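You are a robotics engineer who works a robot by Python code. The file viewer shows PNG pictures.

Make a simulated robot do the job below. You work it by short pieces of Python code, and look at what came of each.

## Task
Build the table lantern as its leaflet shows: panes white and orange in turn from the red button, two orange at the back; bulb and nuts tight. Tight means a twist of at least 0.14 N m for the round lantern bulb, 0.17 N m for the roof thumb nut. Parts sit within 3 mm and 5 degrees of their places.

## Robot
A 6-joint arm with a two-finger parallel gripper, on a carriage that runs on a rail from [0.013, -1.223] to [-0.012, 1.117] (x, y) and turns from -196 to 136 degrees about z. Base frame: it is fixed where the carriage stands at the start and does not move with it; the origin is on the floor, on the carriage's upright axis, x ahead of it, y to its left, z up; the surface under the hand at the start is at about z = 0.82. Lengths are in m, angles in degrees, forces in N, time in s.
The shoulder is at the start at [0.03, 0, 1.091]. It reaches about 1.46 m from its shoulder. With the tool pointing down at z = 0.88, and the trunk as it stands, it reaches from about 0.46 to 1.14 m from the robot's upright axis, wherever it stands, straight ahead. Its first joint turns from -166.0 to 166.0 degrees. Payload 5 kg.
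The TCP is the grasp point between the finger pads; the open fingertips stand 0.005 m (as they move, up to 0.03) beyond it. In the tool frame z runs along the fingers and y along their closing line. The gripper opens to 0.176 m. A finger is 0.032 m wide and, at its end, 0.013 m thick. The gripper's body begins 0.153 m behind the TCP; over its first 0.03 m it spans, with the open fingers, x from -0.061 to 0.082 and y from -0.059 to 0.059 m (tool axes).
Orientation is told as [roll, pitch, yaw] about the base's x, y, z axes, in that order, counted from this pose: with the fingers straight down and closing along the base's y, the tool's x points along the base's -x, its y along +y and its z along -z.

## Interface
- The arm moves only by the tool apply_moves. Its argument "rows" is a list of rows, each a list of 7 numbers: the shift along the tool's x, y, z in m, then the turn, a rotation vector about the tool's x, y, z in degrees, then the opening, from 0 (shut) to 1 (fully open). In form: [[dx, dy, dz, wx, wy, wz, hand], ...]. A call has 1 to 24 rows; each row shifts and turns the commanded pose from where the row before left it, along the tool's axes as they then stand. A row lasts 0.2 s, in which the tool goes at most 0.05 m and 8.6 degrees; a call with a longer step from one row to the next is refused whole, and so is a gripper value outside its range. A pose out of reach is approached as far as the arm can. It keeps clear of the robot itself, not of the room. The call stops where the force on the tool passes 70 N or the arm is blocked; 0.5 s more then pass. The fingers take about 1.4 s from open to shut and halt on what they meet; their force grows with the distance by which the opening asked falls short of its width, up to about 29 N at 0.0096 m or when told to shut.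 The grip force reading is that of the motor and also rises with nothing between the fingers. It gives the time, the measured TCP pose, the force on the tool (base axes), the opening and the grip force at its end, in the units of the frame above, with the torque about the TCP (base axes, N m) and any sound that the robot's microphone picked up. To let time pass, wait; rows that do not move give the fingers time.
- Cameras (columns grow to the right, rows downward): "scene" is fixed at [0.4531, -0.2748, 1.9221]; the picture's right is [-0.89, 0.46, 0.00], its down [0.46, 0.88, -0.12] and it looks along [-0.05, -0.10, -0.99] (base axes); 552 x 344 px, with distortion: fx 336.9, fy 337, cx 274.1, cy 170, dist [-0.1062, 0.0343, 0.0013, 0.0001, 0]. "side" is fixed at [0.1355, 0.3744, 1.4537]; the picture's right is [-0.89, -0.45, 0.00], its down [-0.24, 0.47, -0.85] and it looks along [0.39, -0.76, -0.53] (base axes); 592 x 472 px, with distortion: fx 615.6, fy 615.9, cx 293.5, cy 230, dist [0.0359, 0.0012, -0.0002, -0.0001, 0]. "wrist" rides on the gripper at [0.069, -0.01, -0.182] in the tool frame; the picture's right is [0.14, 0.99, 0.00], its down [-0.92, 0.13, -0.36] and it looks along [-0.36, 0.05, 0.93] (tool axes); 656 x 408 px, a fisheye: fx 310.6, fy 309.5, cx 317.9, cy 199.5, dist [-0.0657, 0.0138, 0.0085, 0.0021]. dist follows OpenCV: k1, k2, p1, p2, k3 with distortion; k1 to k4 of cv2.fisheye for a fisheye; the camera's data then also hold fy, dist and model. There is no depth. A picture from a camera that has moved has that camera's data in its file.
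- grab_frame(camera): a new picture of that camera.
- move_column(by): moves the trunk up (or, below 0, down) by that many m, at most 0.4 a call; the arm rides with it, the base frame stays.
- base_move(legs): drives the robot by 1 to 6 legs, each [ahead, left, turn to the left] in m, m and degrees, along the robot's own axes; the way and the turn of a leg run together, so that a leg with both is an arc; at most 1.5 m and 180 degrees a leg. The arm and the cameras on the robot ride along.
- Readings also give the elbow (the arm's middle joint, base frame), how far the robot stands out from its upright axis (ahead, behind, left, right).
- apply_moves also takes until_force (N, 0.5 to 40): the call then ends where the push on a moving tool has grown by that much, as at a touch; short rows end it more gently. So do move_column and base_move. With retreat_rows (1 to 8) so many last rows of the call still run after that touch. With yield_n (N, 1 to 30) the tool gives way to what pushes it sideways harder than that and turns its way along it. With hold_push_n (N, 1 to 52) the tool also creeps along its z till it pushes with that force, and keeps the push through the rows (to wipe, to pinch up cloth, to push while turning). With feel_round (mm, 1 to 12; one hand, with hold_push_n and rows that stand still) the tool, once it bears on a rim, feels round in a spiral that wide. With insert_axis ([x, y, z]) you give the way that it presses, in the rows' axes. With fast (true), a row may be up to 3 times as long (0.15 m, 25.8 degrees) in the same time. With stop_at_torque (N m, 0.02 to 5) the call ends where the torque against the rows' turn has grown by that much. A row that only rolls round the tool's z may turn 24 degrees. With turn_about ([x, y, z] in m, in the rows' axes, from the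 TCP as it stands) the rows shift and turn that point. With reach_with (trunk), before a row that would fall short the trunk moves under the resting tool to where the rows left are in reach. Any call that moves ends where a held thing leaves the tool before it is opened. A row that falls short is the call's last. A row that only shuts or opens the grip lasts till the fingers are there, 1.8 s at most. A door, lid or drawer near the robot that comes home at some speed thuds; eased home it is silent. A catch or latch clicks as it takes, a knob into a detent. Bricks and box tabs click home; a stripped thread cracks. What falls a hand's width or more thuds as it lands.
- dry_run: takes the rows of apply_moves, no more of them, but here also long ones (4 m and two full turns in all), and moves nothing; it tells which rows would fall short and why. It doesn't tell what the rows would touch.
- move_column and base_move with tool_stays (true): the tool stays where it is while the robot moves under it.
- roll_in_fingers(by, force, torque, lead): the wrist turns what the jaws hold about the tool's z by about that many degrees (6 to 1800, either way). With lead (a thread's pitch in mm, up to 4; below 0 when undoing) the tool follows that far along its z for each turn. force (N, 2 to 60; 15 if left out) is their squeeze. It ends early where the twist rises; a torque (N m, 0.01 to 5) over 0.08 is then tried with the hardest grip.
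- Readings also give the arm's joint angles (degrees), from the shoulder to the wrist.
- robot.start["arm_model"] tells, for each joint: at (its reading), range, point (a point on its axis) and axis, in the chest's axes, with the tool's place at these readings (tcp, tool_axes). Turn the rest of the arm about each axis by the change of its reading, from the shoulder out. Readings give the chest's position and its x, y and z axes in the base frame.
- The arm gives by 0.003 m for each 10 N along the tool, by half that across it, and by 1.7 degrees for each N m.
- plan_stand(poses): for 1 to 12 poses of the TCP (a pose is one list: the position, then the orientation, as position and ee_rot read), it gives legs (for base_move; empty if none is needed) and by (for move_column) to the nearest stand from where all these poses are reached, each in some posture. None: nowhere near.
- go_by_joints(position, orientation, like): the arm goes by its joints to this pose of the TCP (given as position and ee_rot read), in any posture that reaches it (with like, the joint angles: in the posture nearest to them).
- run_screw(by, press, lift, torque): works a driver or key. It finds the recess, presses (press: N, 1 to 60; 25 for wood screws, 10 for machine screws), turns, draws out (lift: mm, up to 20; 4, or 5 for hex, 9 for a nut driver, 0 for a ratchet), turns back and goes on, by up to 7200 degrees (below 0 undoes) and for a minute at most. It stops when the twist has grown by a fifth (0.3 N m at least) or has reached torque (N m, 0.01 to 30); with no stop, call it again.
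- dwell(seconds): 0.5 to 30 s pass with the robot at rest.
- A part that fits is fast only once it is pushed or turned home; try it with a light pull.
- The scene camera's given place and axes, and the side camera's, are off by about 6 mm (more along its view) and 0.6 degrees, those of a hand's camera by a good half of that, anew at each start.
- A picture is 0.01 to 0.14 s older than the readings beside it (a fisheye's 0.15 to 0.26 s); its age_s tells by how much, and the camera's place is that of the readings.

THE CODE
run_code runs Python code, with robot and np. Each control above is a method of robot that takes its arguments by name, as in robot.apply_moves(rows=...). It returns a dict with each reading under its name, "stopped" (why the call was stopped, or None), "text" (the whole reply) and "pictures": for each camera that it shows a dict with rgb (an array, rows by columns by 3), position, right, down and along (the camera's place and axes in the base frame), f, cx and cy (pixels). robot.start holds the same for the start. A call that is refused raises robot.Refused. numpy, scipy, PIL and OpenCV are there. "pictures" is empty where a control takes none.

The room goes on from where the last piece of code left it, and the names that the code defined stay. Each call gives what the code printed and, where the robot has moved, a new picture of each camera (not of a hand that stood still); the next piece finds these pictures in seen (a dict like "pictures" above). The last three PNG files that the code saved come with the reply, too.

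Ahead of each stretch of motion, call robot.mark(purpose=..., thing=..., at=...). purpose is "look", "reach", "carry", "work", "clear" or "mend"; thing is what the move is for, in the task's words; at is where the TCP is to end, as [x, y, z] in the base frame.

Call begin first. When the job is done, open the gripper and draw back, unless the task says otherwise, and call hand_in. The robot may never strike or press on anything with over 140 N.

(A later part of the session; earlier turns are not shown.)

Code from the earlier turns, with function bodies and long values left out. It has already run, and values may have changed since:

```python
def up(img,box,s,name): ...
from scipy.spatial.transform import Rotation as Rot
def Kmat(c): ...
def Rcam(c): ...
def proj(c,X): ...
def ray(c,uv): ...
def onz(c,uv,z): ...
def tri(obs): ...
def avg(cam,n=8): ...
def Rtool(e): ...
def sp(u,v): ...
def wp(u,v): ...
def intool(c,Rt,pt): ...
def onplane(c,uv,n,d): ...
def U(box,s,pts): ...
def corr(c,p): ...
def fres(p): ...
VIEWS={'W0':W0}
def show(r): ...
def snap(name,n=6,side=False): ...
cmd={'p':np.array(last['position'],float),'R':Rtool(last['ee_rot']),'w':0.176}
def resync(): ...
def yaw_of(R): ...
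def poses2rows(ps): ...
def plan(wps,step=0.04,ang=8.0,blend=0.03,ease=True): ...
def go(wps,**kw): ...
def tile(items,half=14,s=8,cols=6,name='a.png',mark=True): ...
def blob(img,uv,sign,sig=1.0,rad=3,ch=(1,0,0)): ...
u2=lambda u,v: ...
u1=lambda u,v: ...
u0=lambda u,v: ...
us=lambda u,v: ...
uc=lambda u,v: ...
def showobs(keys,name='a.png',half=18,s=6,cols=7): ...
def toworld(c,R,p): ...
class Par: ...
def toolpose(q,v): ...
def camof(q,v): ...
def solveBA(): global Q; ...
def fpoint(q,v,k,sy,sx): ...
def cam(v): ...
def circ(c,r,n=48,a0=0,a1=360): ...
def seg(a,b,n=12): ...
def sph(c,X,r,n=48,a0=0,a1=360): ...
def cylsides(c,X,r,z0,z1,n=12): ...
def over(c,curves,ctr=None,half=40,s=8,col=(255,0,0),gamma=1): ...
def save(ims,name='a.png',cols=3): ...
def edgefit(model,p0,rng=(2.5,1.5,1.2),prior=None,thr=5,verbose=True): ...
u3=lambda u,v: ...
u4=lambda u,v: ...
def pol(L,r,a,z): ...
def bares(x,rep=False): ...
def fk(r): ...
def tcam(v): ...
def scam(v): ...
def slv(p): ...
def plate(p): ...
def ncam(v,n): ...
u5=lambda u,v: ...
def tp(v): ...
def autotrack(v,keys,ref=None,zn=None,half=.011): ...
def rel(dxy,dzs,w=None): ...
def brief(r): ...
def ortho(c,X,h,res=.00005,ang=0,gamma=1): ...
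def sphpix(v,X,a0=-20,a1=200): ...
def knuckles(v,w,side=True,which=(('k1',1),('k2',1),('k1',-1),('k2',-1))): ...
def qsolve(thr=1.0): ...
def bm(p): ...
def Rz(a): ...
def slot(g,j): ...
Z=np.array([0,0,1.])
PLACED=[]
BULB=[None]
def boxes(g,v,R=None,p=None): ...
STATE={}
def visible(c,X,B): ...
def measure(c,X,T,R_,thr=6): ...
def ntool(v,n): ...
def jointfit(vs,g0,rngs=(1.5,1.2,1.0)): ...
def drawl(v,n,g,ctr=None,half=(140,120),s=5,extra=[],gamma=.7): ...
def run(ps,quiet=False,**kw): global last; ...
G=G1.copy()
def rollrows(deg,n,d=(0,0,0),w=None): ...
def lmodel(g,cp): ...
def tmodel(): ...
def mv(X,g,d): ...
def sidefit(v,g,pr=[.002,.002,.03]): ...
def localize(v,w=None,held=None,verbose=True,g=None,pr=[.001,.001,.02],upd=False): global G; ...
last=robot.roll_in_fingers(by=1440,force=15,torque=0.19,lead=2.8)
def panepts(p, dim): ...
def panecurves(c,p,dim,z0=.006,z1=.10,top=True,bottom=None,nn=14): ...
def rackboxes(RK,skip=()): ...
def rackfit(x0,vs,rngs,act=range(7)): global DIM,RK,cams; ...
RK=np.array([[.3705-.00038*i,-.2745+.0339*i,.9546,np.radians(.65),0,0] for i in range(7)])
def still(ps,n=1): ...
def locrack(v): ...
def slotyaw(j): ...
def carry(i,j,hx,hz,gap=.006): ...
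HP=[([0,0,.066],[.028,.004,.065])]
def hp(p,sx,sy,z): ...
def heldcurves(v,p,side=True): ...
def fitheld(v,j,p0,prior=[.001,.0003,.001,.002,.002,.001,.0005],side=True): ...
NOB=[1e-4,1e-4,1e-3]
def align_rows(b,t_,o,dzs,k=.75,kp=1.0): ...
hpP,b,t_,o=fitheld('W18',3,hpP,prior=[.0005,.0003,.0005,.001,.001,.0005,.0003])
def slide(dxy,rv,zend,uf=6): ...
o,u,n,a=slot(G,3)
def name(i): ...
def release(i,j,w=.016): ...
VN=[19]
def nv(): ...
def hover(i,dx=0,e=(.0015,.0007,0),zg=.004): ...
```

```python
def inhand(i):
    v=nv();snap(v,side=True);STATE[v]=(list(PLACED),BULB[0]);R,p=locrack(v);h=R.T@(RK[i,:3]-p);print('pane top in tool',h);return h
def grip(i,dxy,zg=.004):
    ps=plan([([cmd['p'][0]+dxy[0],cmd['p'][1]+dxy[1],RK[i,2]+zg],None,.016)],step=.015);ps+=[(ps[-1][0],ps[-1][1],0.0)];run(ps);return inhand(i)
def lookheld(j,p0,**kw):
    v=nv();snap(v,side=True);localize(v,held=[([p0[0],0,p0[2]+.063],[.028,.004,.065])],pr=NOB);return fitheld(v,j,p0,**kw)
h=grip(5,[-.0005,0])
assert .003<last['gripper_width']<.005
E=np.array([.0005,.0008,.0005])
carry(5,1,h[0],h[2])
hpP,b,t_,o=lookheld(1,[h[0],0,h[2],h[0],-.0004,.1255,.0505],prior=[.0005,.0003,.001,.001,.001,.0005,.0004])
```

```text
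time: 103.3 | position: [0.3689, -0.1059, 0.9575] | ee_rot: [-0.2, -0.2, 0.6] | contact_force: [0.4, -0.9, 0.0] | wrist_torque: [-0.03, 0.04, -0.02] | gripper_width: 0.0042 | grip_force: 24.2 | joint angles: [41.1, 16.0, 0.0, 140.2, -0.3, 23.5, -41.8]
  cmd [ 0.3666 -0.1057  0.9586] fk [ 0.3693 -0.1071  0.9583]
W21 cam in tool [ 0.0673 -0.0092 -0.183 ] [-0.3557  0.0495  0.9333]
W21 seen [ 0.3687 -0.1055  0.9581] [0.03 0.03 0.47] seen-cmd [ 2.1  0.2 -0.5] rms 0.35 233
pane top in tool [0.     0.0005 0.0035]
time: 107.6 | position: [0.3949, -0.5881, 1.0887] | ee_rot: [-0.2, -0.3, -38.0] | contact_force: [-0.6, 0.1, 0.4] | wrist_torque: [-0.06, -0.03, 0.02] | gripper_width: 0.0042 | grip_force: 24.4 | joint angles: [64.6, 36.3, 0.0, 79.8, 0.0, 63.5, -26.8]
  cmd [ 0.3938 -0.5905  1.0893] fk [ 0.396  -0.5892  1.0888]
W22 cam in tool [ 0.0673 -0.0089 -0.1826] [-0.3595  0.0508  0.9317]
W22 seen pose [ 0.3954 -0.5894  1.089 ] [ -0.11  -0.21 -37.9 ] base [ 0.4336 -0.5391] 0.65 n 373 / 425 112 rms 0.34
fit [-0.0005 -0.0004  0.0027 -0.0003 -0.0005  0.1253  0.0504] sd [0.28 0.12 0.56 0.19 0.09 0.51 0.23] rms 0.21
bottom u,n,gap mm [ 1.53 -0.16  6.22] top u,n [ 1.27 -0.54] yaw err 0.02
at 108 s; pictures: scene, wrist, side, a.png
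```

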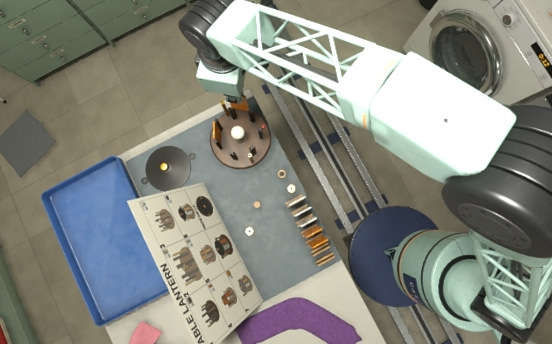

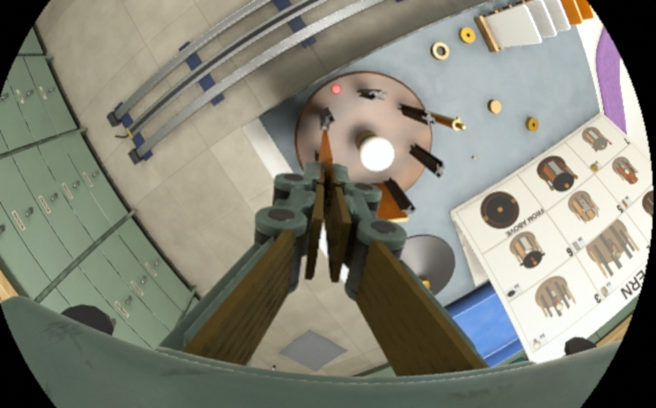

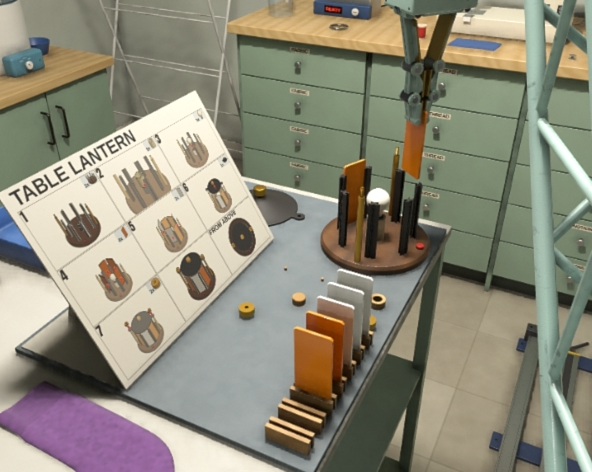

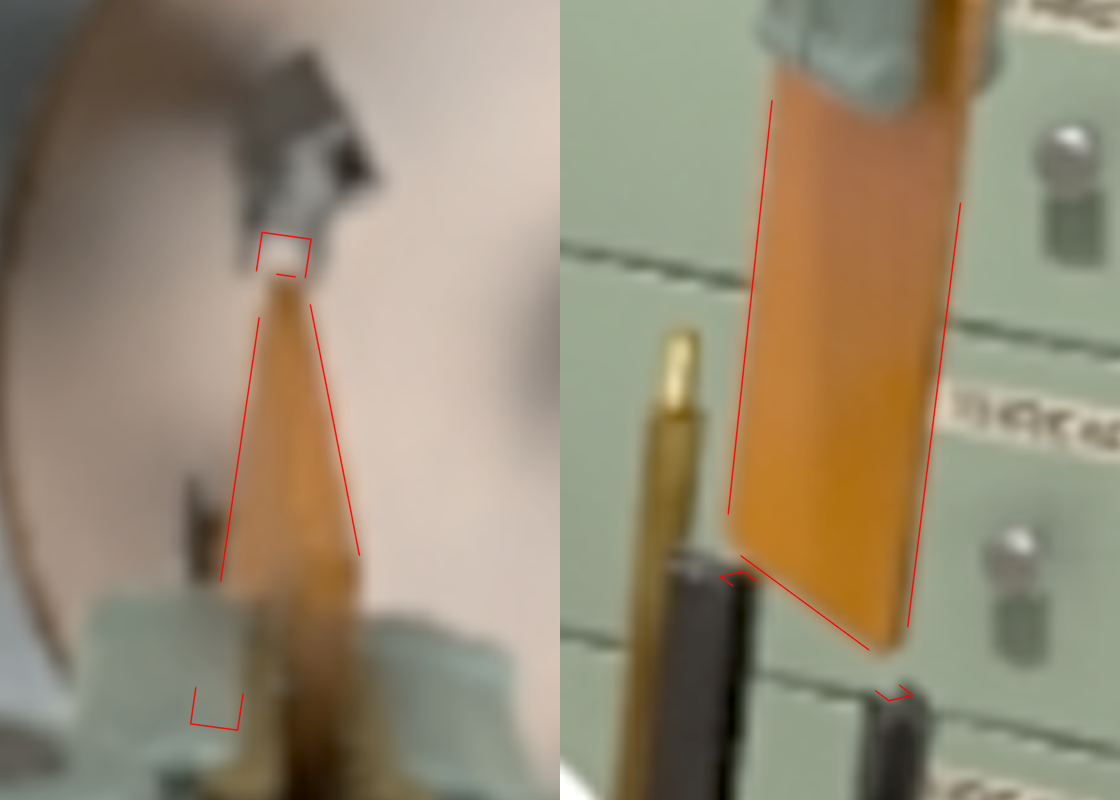

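```python
def insert(b,t_,o,k=0,kp=.9,uf=4):
    gap=b[2]-G[4];D=b[2]-G[15]+.0025
    dz=[max(gap-.003,.001)/2]*2+[.0015,.0015,.0015,.002,.003];rest=D-sum(dz)-.007;n=12
    dz+=[rest/n]*n+[.003,.002,.002];z0=cmd['p'][2]
    r=run(align_rows(b,t_,o,dz,k=k,kp=kp),until_force=uf);print('went down mm',round((z0-r['position'][2])*1000,1),'of',round((D-.0025)*1000,1));return r
r=insert(b,t_,o)
v=nv();snap(v,side=True);localize(v,held=HP);up(VIEWS[v+'s']['rgb'],(310,130,440,280),7,'b.png')
```

```text
shift mm [-1.17  0.73  0.  ] turn [ 0. -0.  0.]
time: 114.0 | position: [0.3932, -0.5891, 0.9744] | ee_rot: [-0.1, -0.1, -38.0] | contact_force: [1.5, 2.3, 1.1] | wrist_torque: [0.06, -0.05, 0.02] | gripper_width: 0.0042 | grip_force: 24.8 | joint angles: [64.8, 40.9, 0.0, 85.8, 0.1, 53.2, -27.1] | stopped in row 22: the force on the tool changed by as much as was asked; the commanded pose now lies on the row's line, as far along as the tool got
  cmd [ 0.3926 -0.5897  0.9744] fk [ 0.3933 -0.589   0.975 ]
went down mm 114.9 of 114.5
W23 cam in tool [ 0.0687 -0.0092 -0.1839] [-0.3604  0.0523  0.9313]
W23 seen pose [ 0.3925 -0.5891  0.9745] [ -0.    -0.29 -37.99] base [ 0.4332 -0.5392] 0.54 n 343 / 381 112 rms 0.27
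at 114 s; pictures: scene, wrist, side, b.png
```

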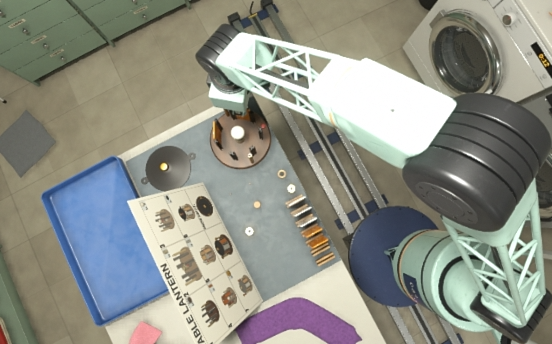

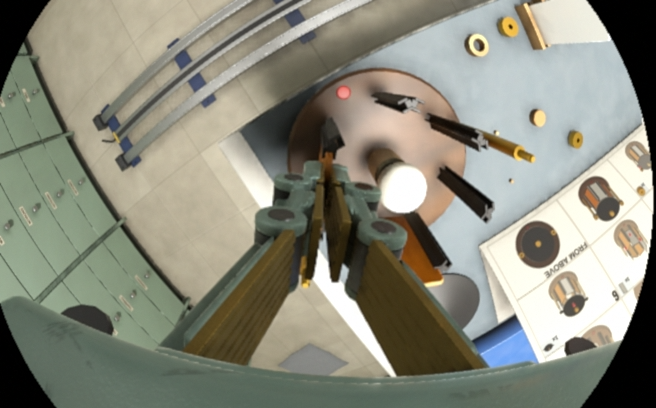

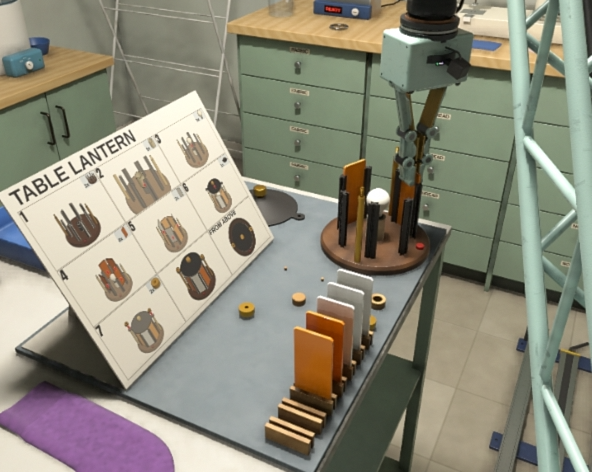

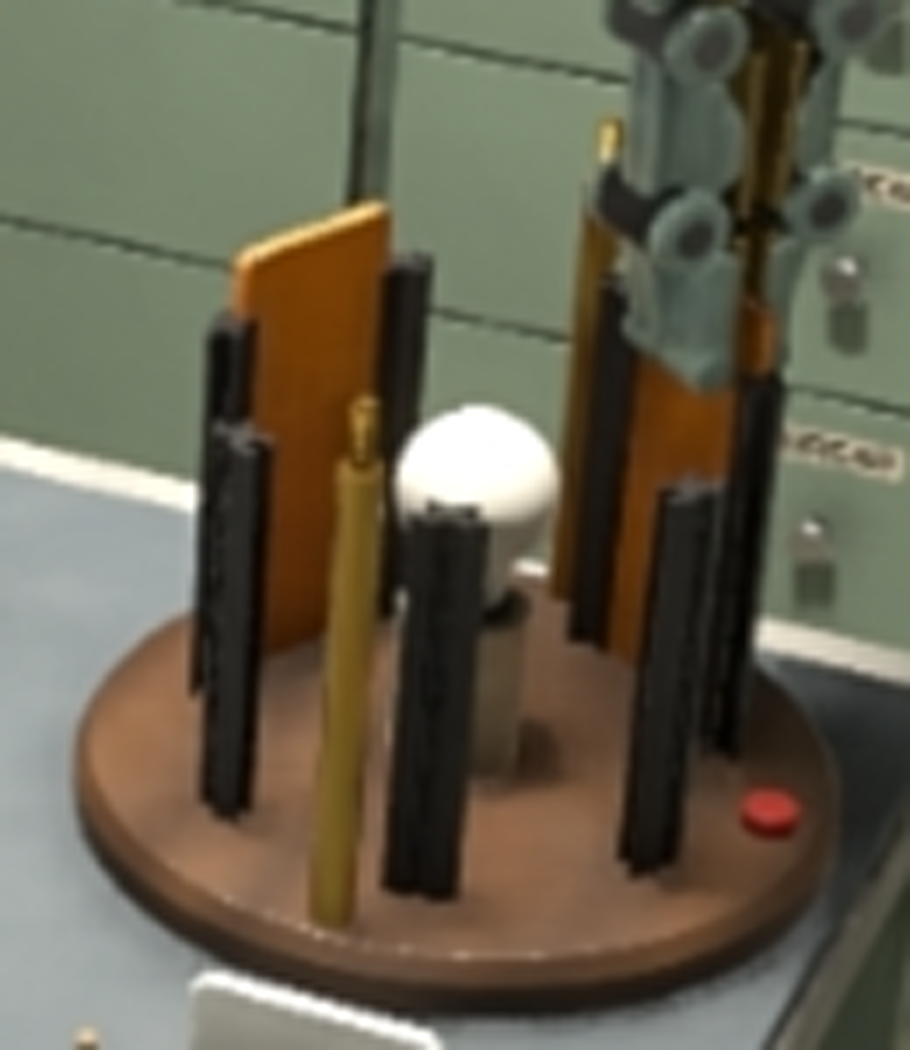

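```python
def fetch(i,dx=0,e=(.0020,.0004,0),zg=.004):
    P=RK[i,:3]+[dx,0,0];robot.mark(purpose='reach',thing=name(i),at=[float(x) for x in P+Z*zg]);t=P-e;p=cmd['p'];y=yaw_of(cmd['R'])
    ps=plan([([p[0],p[1],1.02],y,None),([p[0],p[1],1.06],y,None),([t[0],t[1],1.055],.8,.016),([t[0],t[1],1.003],.8,.016)],blend=.035)
    Rr=ps[-1][1];zs=np.linspace(1.003,P[2]+zg,5)[1:];ps+=[(np.array([t[0],t[1],z]),Rr,.016) for z in zs];ps+=[(ps[-1][0],Rr,0.)]
    print(len(ps),'rows');run(ps);return inhand(i)
release(5,1);h=fetch(4)
assert .003<last['gripper_width']<.005 and not last['stopped']
E=np.array([.0008,.0009,.0005])
carry(4,4,h[0],h[2])
PR=[.0005,.0003,.001,.001,.001,.0005,.0004]
hpP,b,t_,o=lookheld(4,[h[0],0,h[2],h[0],-.0004,.1255,.0505],prior=PR)
```

```text
time: 114.7 | position: [0.393, -0.5897, 0.9748] | ee_rot: [0.0, -0.1, -38.0] | contact_force: [-0.2, 0.6, 0.2] | mean force: [0.51, 1.46, 0.35] | wrist_torque: [0.03, 0.02, 0.03] | gripper_width: 0.0162 | grip_force: 0.0 | joint angles: [64.9, 40.9, 0.0, 85.6, 0.2, 53.3, -27.3]
  cmd [ 0.3926 -0.5897  0.9744] fk [ 0.3926 -0.5909  0.9764]
21 rows
time: 119.6 | position: [0.3686, -0.1391, 0.9563] | ee_rot: [-0.5, 0.1, 0.6] | contact_force: [-0.5, -1.6, 1.0] | wrist_torque: [-0.13, -0.01, 0.0] | gripper_width: 0.0041 | grip_force: 24.8 | joint angles: [43.9, 17.2, 0.0, 137.8, -1.0, 24.7, -43.8]
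  cmd [ 0.367  -0.1393  0.9586] fk [ 0.3683 -0.1396  0.9584]
W24 cam in tool [ 0.0694 -0.0089 -0.185 ] [-0.3592  0.0512  0.9319]
W24 seen [ 0.3684 -0.1382  0.9577] [-0.34  0.19  0.38] seen-cmd [ 1.4  1.1 -0.9] rms 0.39 208
pane top in tool [-0.0006 -0.0007  0.0031]
time: 123.6 | position: [0.4902, -0.5099, 1.0902] | ee_rot: [0.1, -0.2, -63.6] | contact_force: [-0.5, -0.3, 0.3] | wrist_torque: [0.01, 0.0, 0.03] | gripper_width: 0.0041 | grip_force: 24.7 | joint angles: [56.5, 34.4, 0.0, 83.3, 0.1, 62.1, 6.8]
  cmd [ 0.4899 -0.511   1.0889] fk [ 0.4907 -0.5104  1.0902]
W25 cam in tool [ 0.0674 -0.0095 -0.1819] [-0.3592  0.0505  0.9318]
W25 seen pose [ 0.4898 -0.5101  1.09  ] [  0.23  -0.34 -63.56] base [ 0.4336 -0.5391] 0.63 n 364 / 432 75 rms 0.33
fit [-0.0032  0.0003  0.0096 -0.0019 -0.0003  0.1258  0.0504] sd [0.68 0.21 1.45 0.37 0.09 0.6  0.41] rms 0.34
bottom u,n,gap mm [-1.66 -0.52 -0.19] top u,n [-2.18 -0.44] yaw err 0.1
at 124 s; pictures: scene, wrist, side, a.png
```

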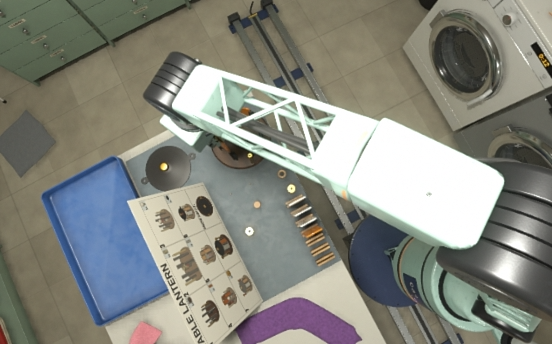

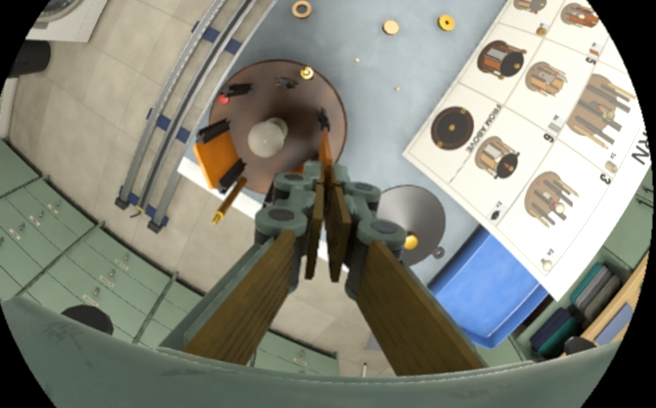

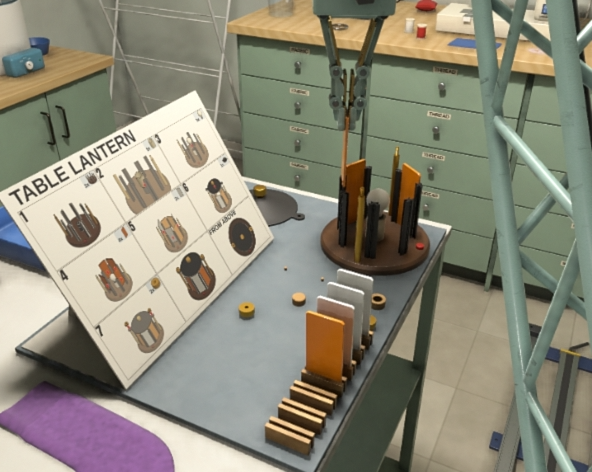

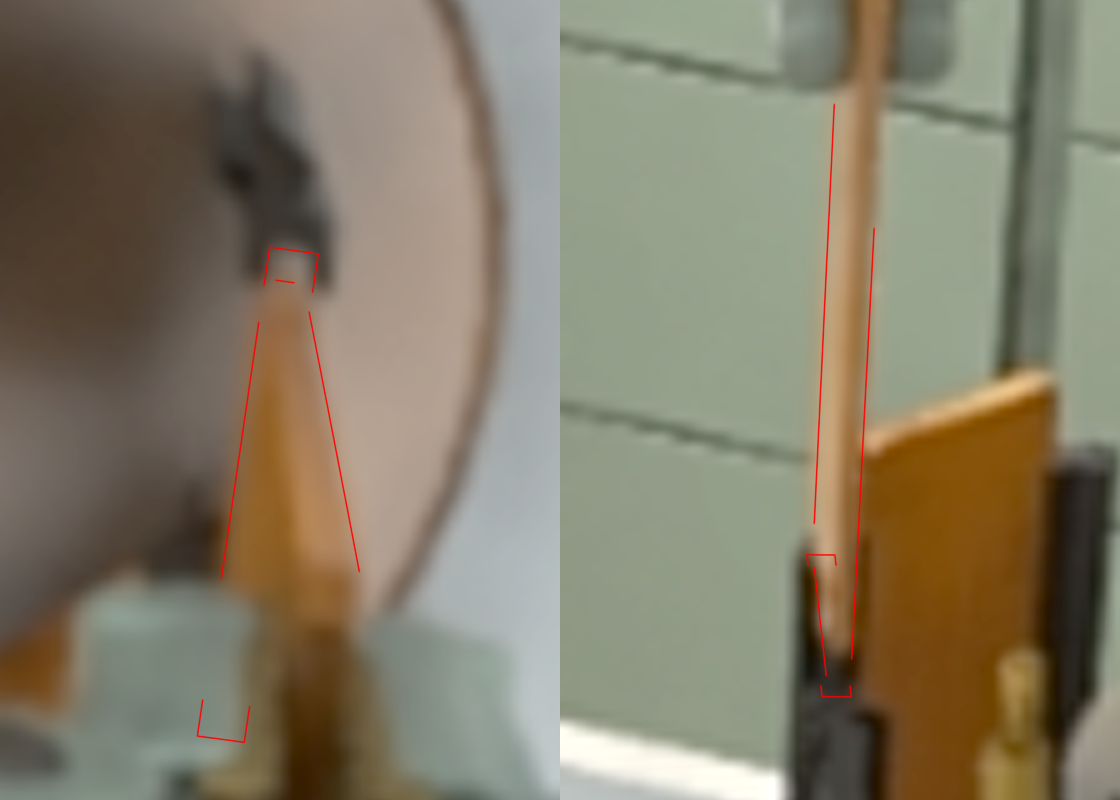

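```python
PR=[.0002,.0003,.0001,.0005,.001,.0001,.0001]
hpP,b,t_,o=fitheld('W25',4,[h[0],0,h[2],h[0],-.0004,.1253,.0504],prior=PR)
```

```text
fit [-0.0018 -0.0001  0.0031 -0.0013 -0.0003  0.1253  0.0504] sd [0.67 0.21 0.11 0.38 0.11 0.11 0.1 ] rms 0.39
bottom u,n,gap mm [-1.04 -0.57  6.69] top u,n [-0.83 -0.92] yaw err 0.1
at 124 s; pictures: a.png
```

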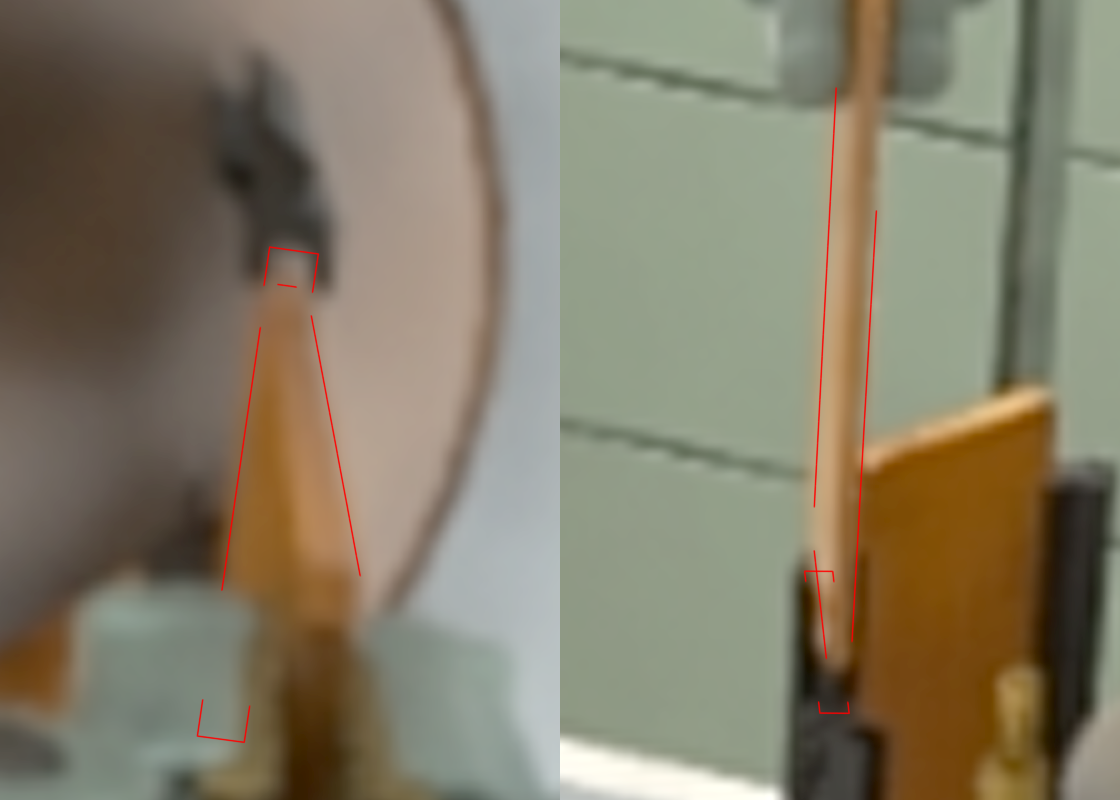

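```python
r=insert(b,t_,o,kp=.75)
v=nv();snap(v,side=True);localize(v,held=HP);up(VIEWS[v+'s']['rgb'],(310,130,440,280),7,'b.png')
```

```text
shift mm [0.04 0.88 0.  ] turn [ 0.  0. -0.]
time: 127.3 | position: [0.4922, -0.5095, 1.0386] | ee_rot: [-0.3, 0.0, -63.7] | contact_force: [-1.0, 3.1, 0.3] | wrist_torque: [0.16, 0.14, -0.05] | gripper_width: 0.0041 | grip_force: 24.3 | joint angles: [56.3, 36.5, 0.0, 86.0, -0.4, 57.6, 7.4] | stopped in row 13: the force on the tool changed by as much as was asked; the commanded pose now lies on the row's line, as far along as the tool got
  cmd [ 0.49   -0.5101  1.0386] fk [ 0.4911 -0.5101  1.0393]
went down mm 50.3 of 115.0
W26 cam in tool [ 0.069  -0.0074 -0.1828] [-0.3585  0.0501  0.9323]
W26 seen pose [ 0.4902 -0.5095  1.0405] [ -0.02   0.04 -63.64] base [ 0.4332 -0.5392] 0.58 n 316 / 392 66 rms 0.31
at 127 s; pictures: scene, wrist, side, b.png
```

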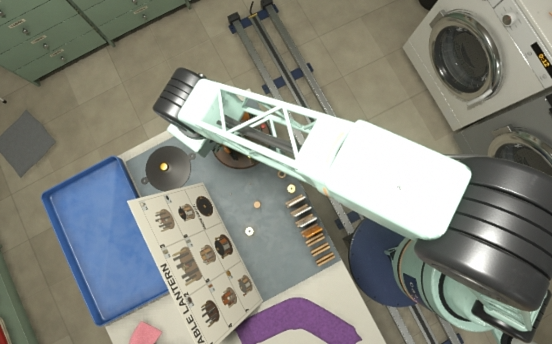

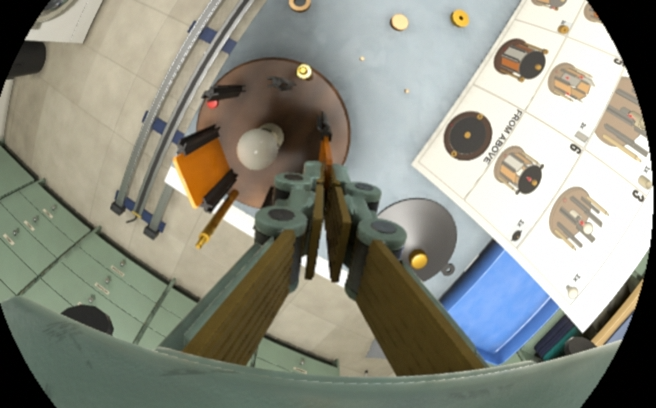

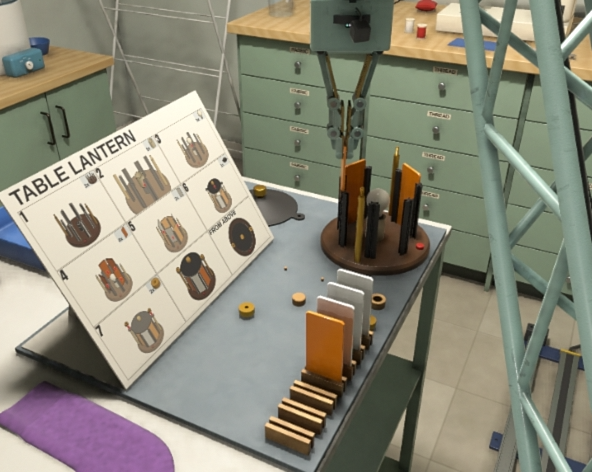

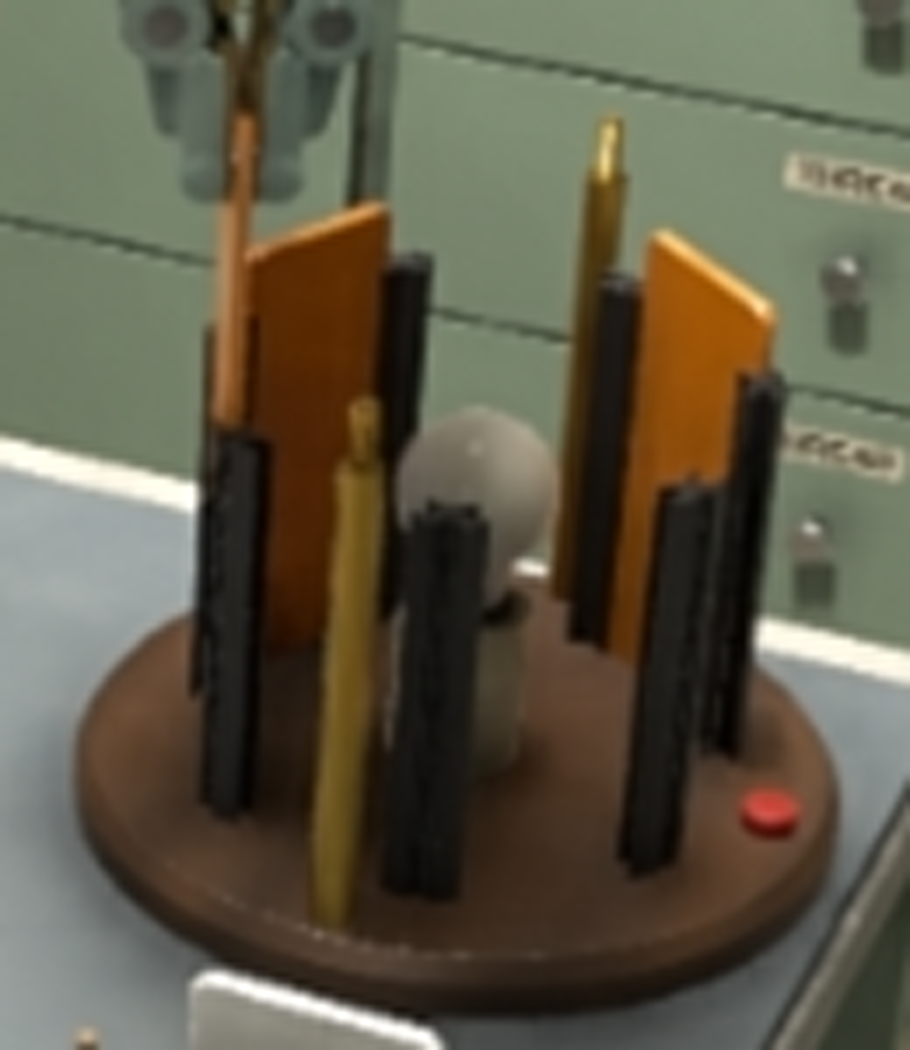

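```python
r=slide([-.0005,.0007],[0,0,0],.9722)
v=nv();snap(v,side=True);localize(v,held=HP);up(VIEWS[v+'s']['rgb'],(310,130,440,280),7,'b.png')
```

```text
time: 130.9 | position: [0.4898, -0.5089, 0.9763] | ee_rot: [-0.1, 0.0, -63.7] | contact_force: [-0.1, -0.5, -0.5] | wrist_torque: [0.05, 0.01, 0.01] | gripper_width: 0.0041 | grip_force: 24.6 | joint angles: [56.4, 39.2, 0.0, 89.2, -0.1, 51.6, 7.1] | stopped in row 15: the force on the tool changed by as much as was asked; the commanded pose now lies on the row's line, as far along as the tool got
  cmd [ 0.4895 -0.5094  0.9763] fk [ 0.4907 -0.5097  0.9765]
W27 cam in tool [ 0.0675 -0.0073 -0.1826] [-0.3602  0.0503  0.9315]
W27 seen pose [ 0.4899 -0.5093  0.9756] [  0.06  -0.25 -63.76] base [ 0.4334 -0.539 ] 0.56 n 262 / 316 38 rms 0.27
at 131 s; pictures: scene, wrist, side, b.png
```

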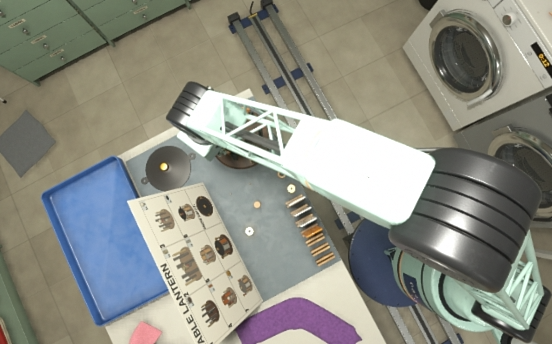

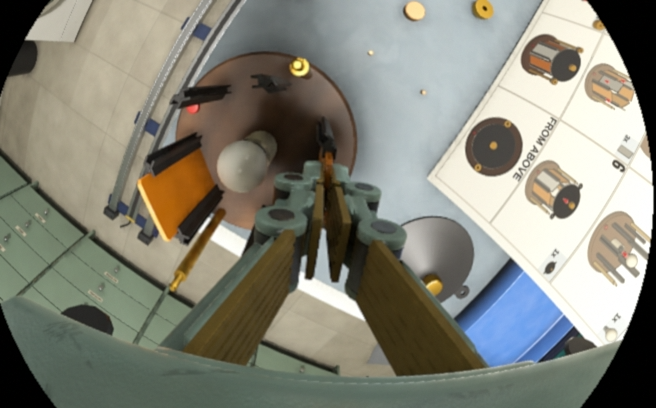

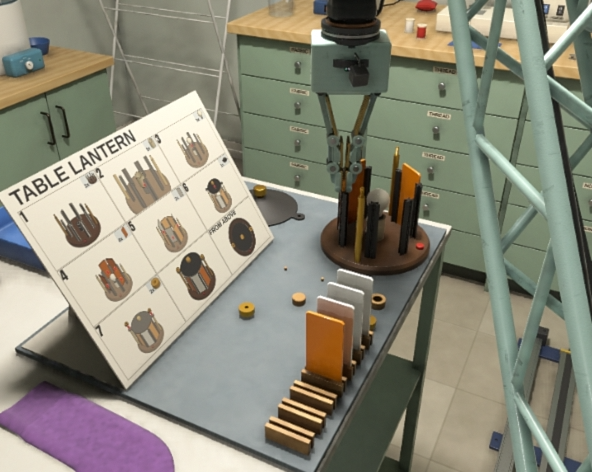

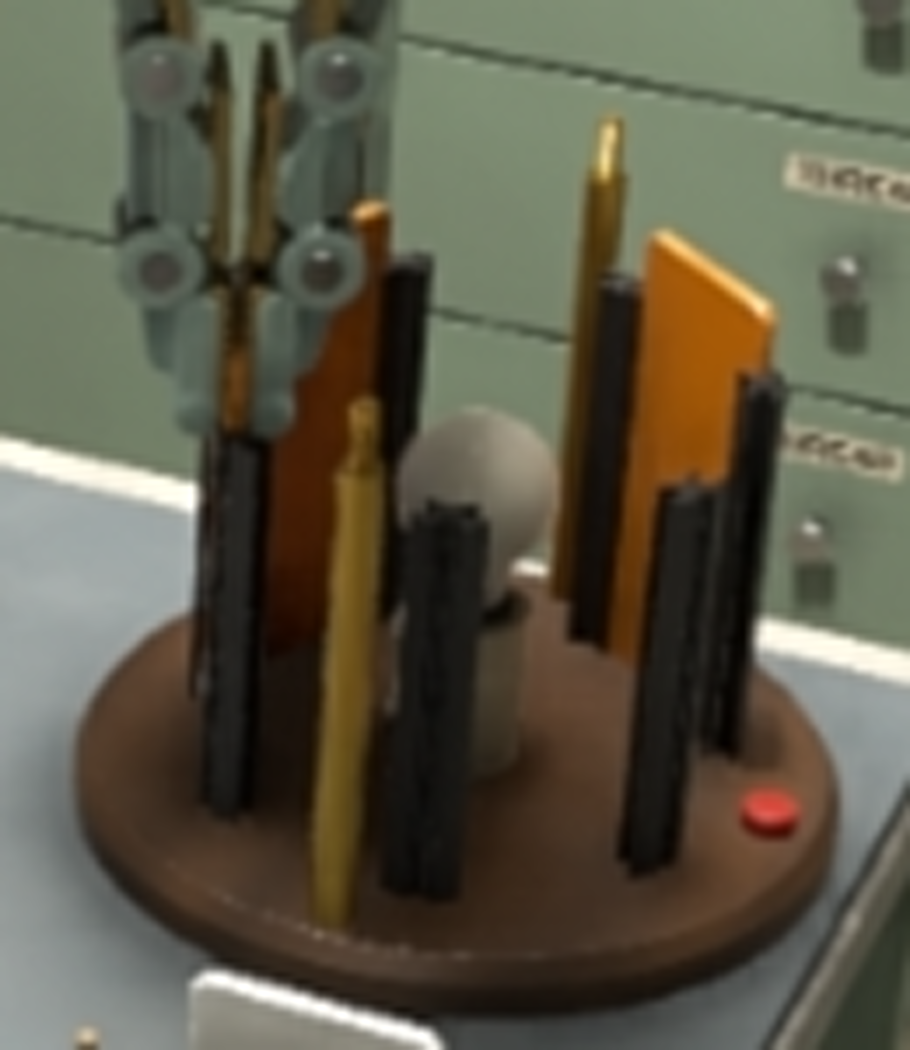

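```python
release(4,4);h=fetch(3,e=(.0016,.0008,0))
assert .003<last['gripper_width']<.005 and not last['stopped']
E=np.array([.0007,.0006,.0003])
carry(3,6,h[0],h[2])
PR=[.0003,.0003,.0003,.0007,.001,.0002,.0002]
hpP,b,t_,o=lookheld(6,[h[0],0,h[2],h[0],-.0004,.1253,.0504],prior=PR)
```

```text
time: 131.5 | position: [0.4922, -0.5114, 0.9753] | ee_rot: [-0.1, 0.0, -63.7] | contact_force: [-0.2, 0.1, 0.1] | mean force: [-0.06, 0.34, 0.24] | wrist_torque: [-0.03, -0.01, -0.01] | gripper_width: 0.016 | grip_force: 0.0 | joint angles: [56.5, 39.3, 0.0, 88.9, -0.1, 51.7, 7.0]
  cmd [ 0.4895 -0.5094  0.9763] fk [ 0.4908 -0.5123  0.9771]
19 rows
time: 136.2 | position: [0.3702, -0.173, 0.9576] | ee_rot: [-0.3, 0.1, 0.6] | contact_force: [0.5, -0.6, 0.0] | wrist_torque: [-0.12, -0.04, 0.02] | gripper_width: 0.0038 | grip_force: 24.4 | joint angles: [46.6, 18.8, 0.0, 134.8, -0.6, 26.2, -47.0]
  cmd [ 0.3678 -0.1736  0.9586] fk [ 0.3707 -0.1738  0.9576]
W28 cam in tool [ 0.0677 -0.0088 -0.1828] [-0.3599  0.0507  0.9316]
W28 seen [ 0.3703 -0.1724  0.9579] [-0.11  0.22  0.47] seen-cmd [ 2.6  1.2 -0.7] rms 0.37 175
pane top in tool [ 0.001  -0.0004  0.0033]
time: 139.7 | position: [0.3933, -0.4876, 1.0895] | ee_rot: [-0.3, 0.0, 39.0] | contact_force: [0.4, 0.3, 0.6] | wrist_torque: [-0.03, 0.0, 0.03] | gripper_width: 0.0038 | grip_force: 23.7 | joint angles: [61.6, 28.8, 0.0, 93.9, 0.0, 57.1, -100.7]
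  cmd [ 0.3932 -0.4895  1.0893] fk [ 0.3933 -0.488   1.0898]
W29 cam in tool [ 0.0672 -0.0097 -0.1827] [-0.3589  0.0506  0.932 ]
W29 seen pose [ 0.3919 -0.4884  1.0901] [ 0.01 -0.27 39.  ] base [ 0.4336 -0.5391] 0.7 n 229 / 299 38 rms 0.39
fit [ 0.0003  0.0002  0.0026 -0.0008 -0.0004  0.1251  0.0504] sd [0.38 0.19 0.37 0.22 0.1  0.28 0.15] rms 0.27
bottom u,n,gap mm [-1.18  1.12  7.55] top u,n [0.48 1.76] yaw err -0.28
at 140 s; pictures: scene, wrist, side, a.png
```

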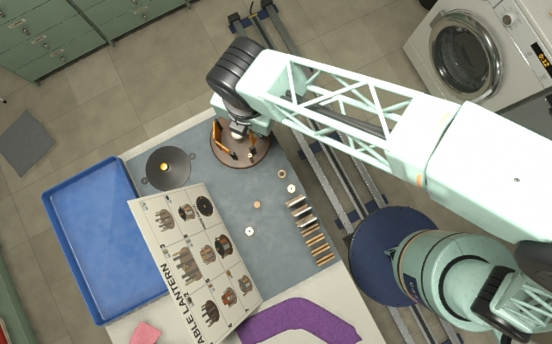

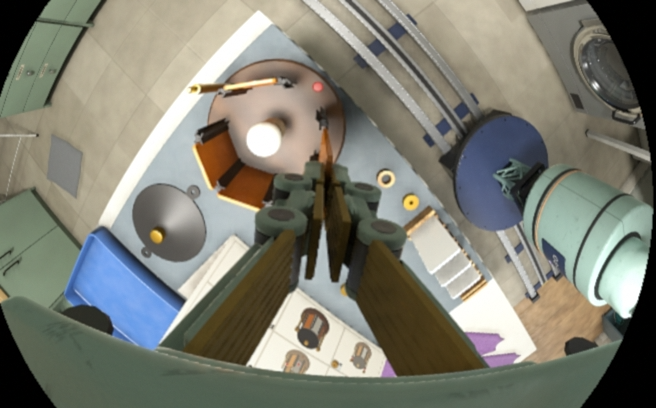

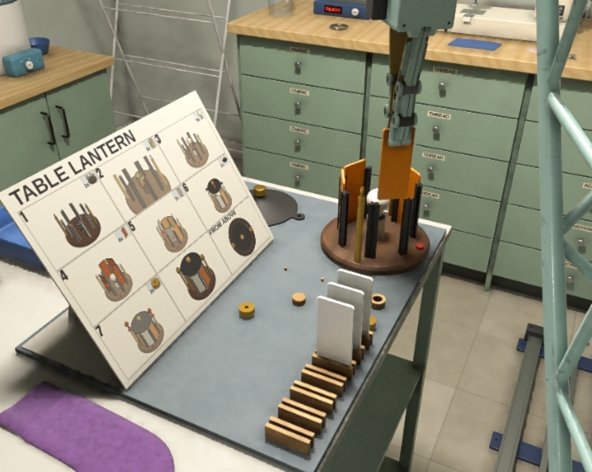

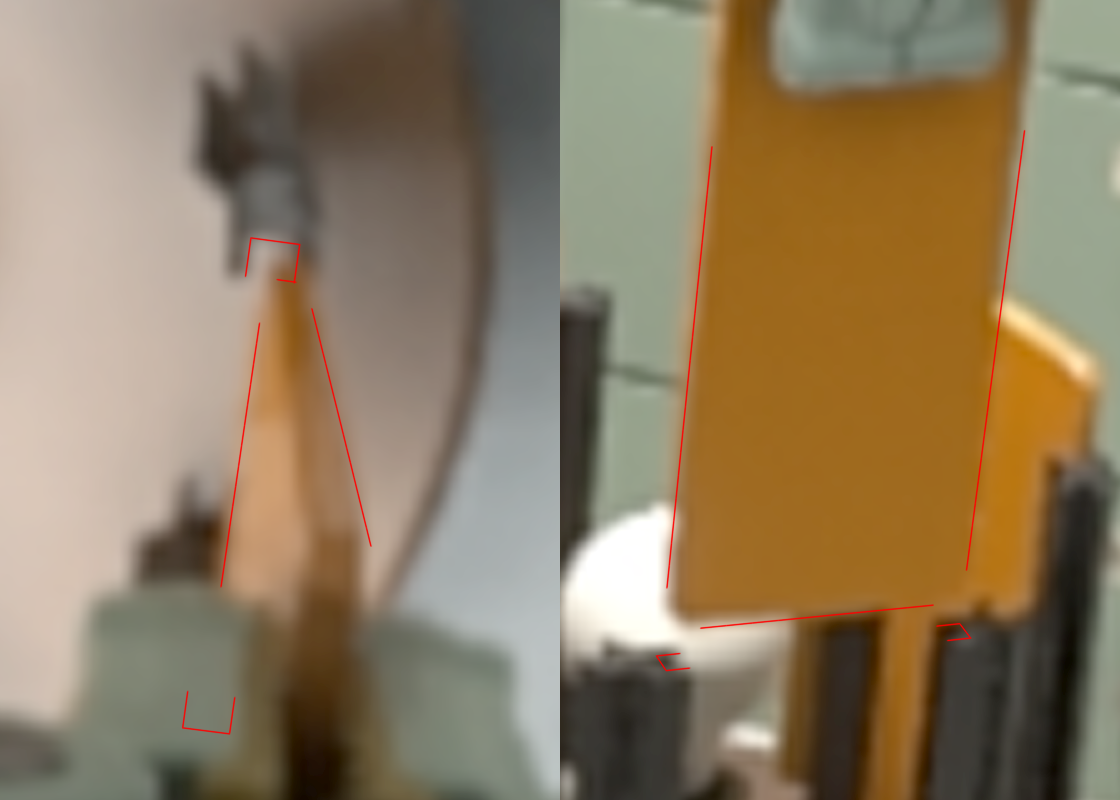

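```python
o,u,n,a=slot(G,6);b2=b+.0007*u
r=insert(b2,t_,o,kp=.85,uf=5)
v=nv();snap(v,side=True);localize(v,held=HP);up(VIEWS[v+'s']['rgb'],(310,130,440,280),7,'b.png')
```

```text
shift mm [ 0.35 -0.99  0.  ] turn [-0.  0.  0.]
time: 146.1 | position: [0.3959, -0.4898, 0.9746] | ee_rot: [-0.1, 0.2, 39.1] | contact_force: [-3.0, 3.1, 0.7] | wrist_torque: [0.04, 0.04, 0.08] | gripper_width: 0.0038 | grip_force: 24.8 | joint angles: [61.5, 34.4, 0.0, 99.4, -0.2, 46.0, -100.7] | stopped in row 22: the force on the tool changed by as much as was asked; the commanded pose now lies on the row's line, as far along as the tool got
  cmd [ 0.3935 -0.4904  0.9746] fk [ 0.3946 -0.4899  0.976 ]
went down mm 114.7 of 115.8
W30 cam in tool [ 0.0675 -0.0079 -0.1841] [-0.3581  0.0489  0.9324]
W30 seen pose [ 0.3933 -0.4892  0.9746] [-0.23 -0.12 39.1 ] base [ 0.4331 -0.5391] 0.72 n 232 / 280 38 rms 0.32
at 146 s; pictures: scene, wrist, side, b.png
```

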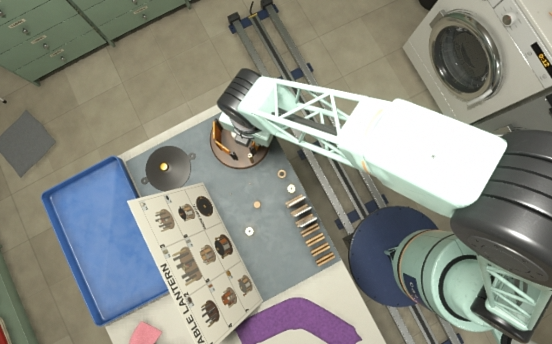

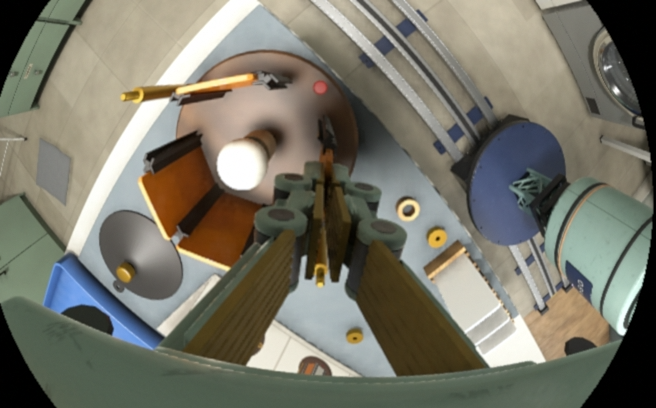

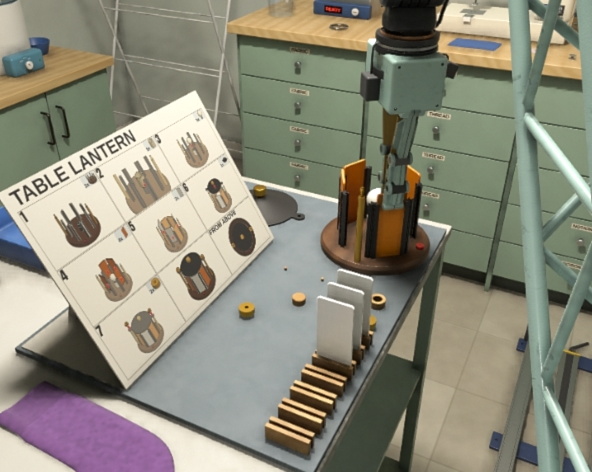

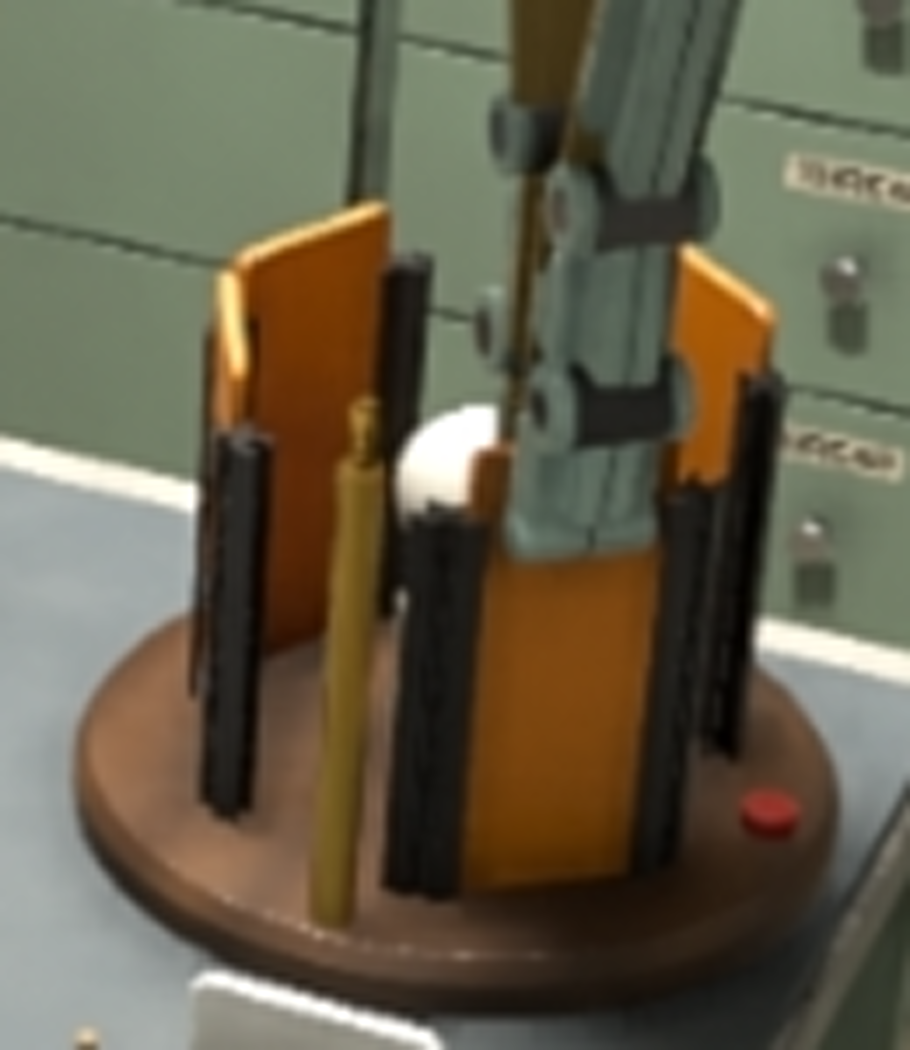

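```python
release(3,6);h=fetch(2,dx=.006,e=(.0020,.0009,0),zg=.012)
assert .003<last['gripper_width']<.005 and not last['stopped']
sidefit('W%ds'%VN[0],G)
E=np.array([.0003,.0010,.0003])
carry(2,2,h[0],h[2])
hpP,b,t_,o=lookheld(2,[h[0],0,h[2],h[0],-.0004,.1253,.0504],prior=PR)
```

```text
time: 146.9 | position: [0.396, -0.4881, 0.9751] | ee_rot: [-0.1, 0.2, 39.1] | contact_force: [0.3, -0.6, 0.1] | mean force: [-0.43, 0.55, 0.3] | wrist_torque: [0.01, 0.0, -0.04] | gripper_width: 0.0161 | grip_force: 0.0 | joint angles: [61.4, 34.5, 0.0, 99.3, -0.2, 46.0, -100.7]
  cmd [ 0.3935 -0.4904  0.9746] fk [ 0.3963 -0.49    0.9753]
17 rows
time: 151.0 | position: [0.3754, -0.2074, 0.9643] | ee_rot: [-0.2, 0.0, 0.6] | contact_force: [0.7, -0.8, 0.3] | wrist_torque: [-0.1, 0.01, -0.01] | gripper_width: 0.0039 | grip_force: 24.8 | joint angles: [48.9, 19.8, 0.0, 131.1, 0.0, 29.0, -49.7]
  cmd [ 0.3737 -0.2076  0.9666] fk [ 0.3755 -0.2078  0.9653]
W31 cam in tool [ 0.0679 -0.0096 -0.1818] [-0.3592  0.0523  0.9317]
W31 seen [ 0.3742 -0.2064  0.9647] [-0.02 -0.01  0.58] seen-cmd [ 0.4  1.2 -1.9] rms 0.35 150
pane top in tool [ 0.0044 -0.0003  0.0101]
W31s side: base shift mm [0.13 0.13] deg 0.15
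time: 154.9 | position: [0.4523, -0.6018, 1.0955] | ee_rot: [-0.3, 0.0, 13.3] | contact_force: [-0.9, 0.6, -0.8] | wrist_torque: [-0.04, -0.05, 0.0] | gripper_width: 0.0039 | grip_force: 24.6 | joint angles: [61.7, 39.5, 0.0, 72.6, -0.1, 67.5, -75.2]
  cmd [ 0.4526 -0.6013  1.0961] fk [ 0.4523 -0.6031  1.096 ]
W32 cam in tool [ 0.0689 -0.0099 -0.1828] [-0.3587  0.0481  0.9322]
W32 seen pose [ 0.4514 -0.6026  1.096 ] [ 0.1  -0.08 13.4 ] base [ 0.4336 -0.5391] 0.67 n 314 / 369 84 rms 0.31
fit [ 0.0031  0.0002  0.0101  0.0053 -0.0008  0.1253  0.0519] sd [0.37 0.19 0.23 0.17 0.14 0.18 0.25] rms 0.4
bottom u,n,gap mm [-2.63  2.44  5.83] top u,n [-0.64  1.68] yaw err -0.12
at 155 s; pictures: scene, wrist, side, a.png
```

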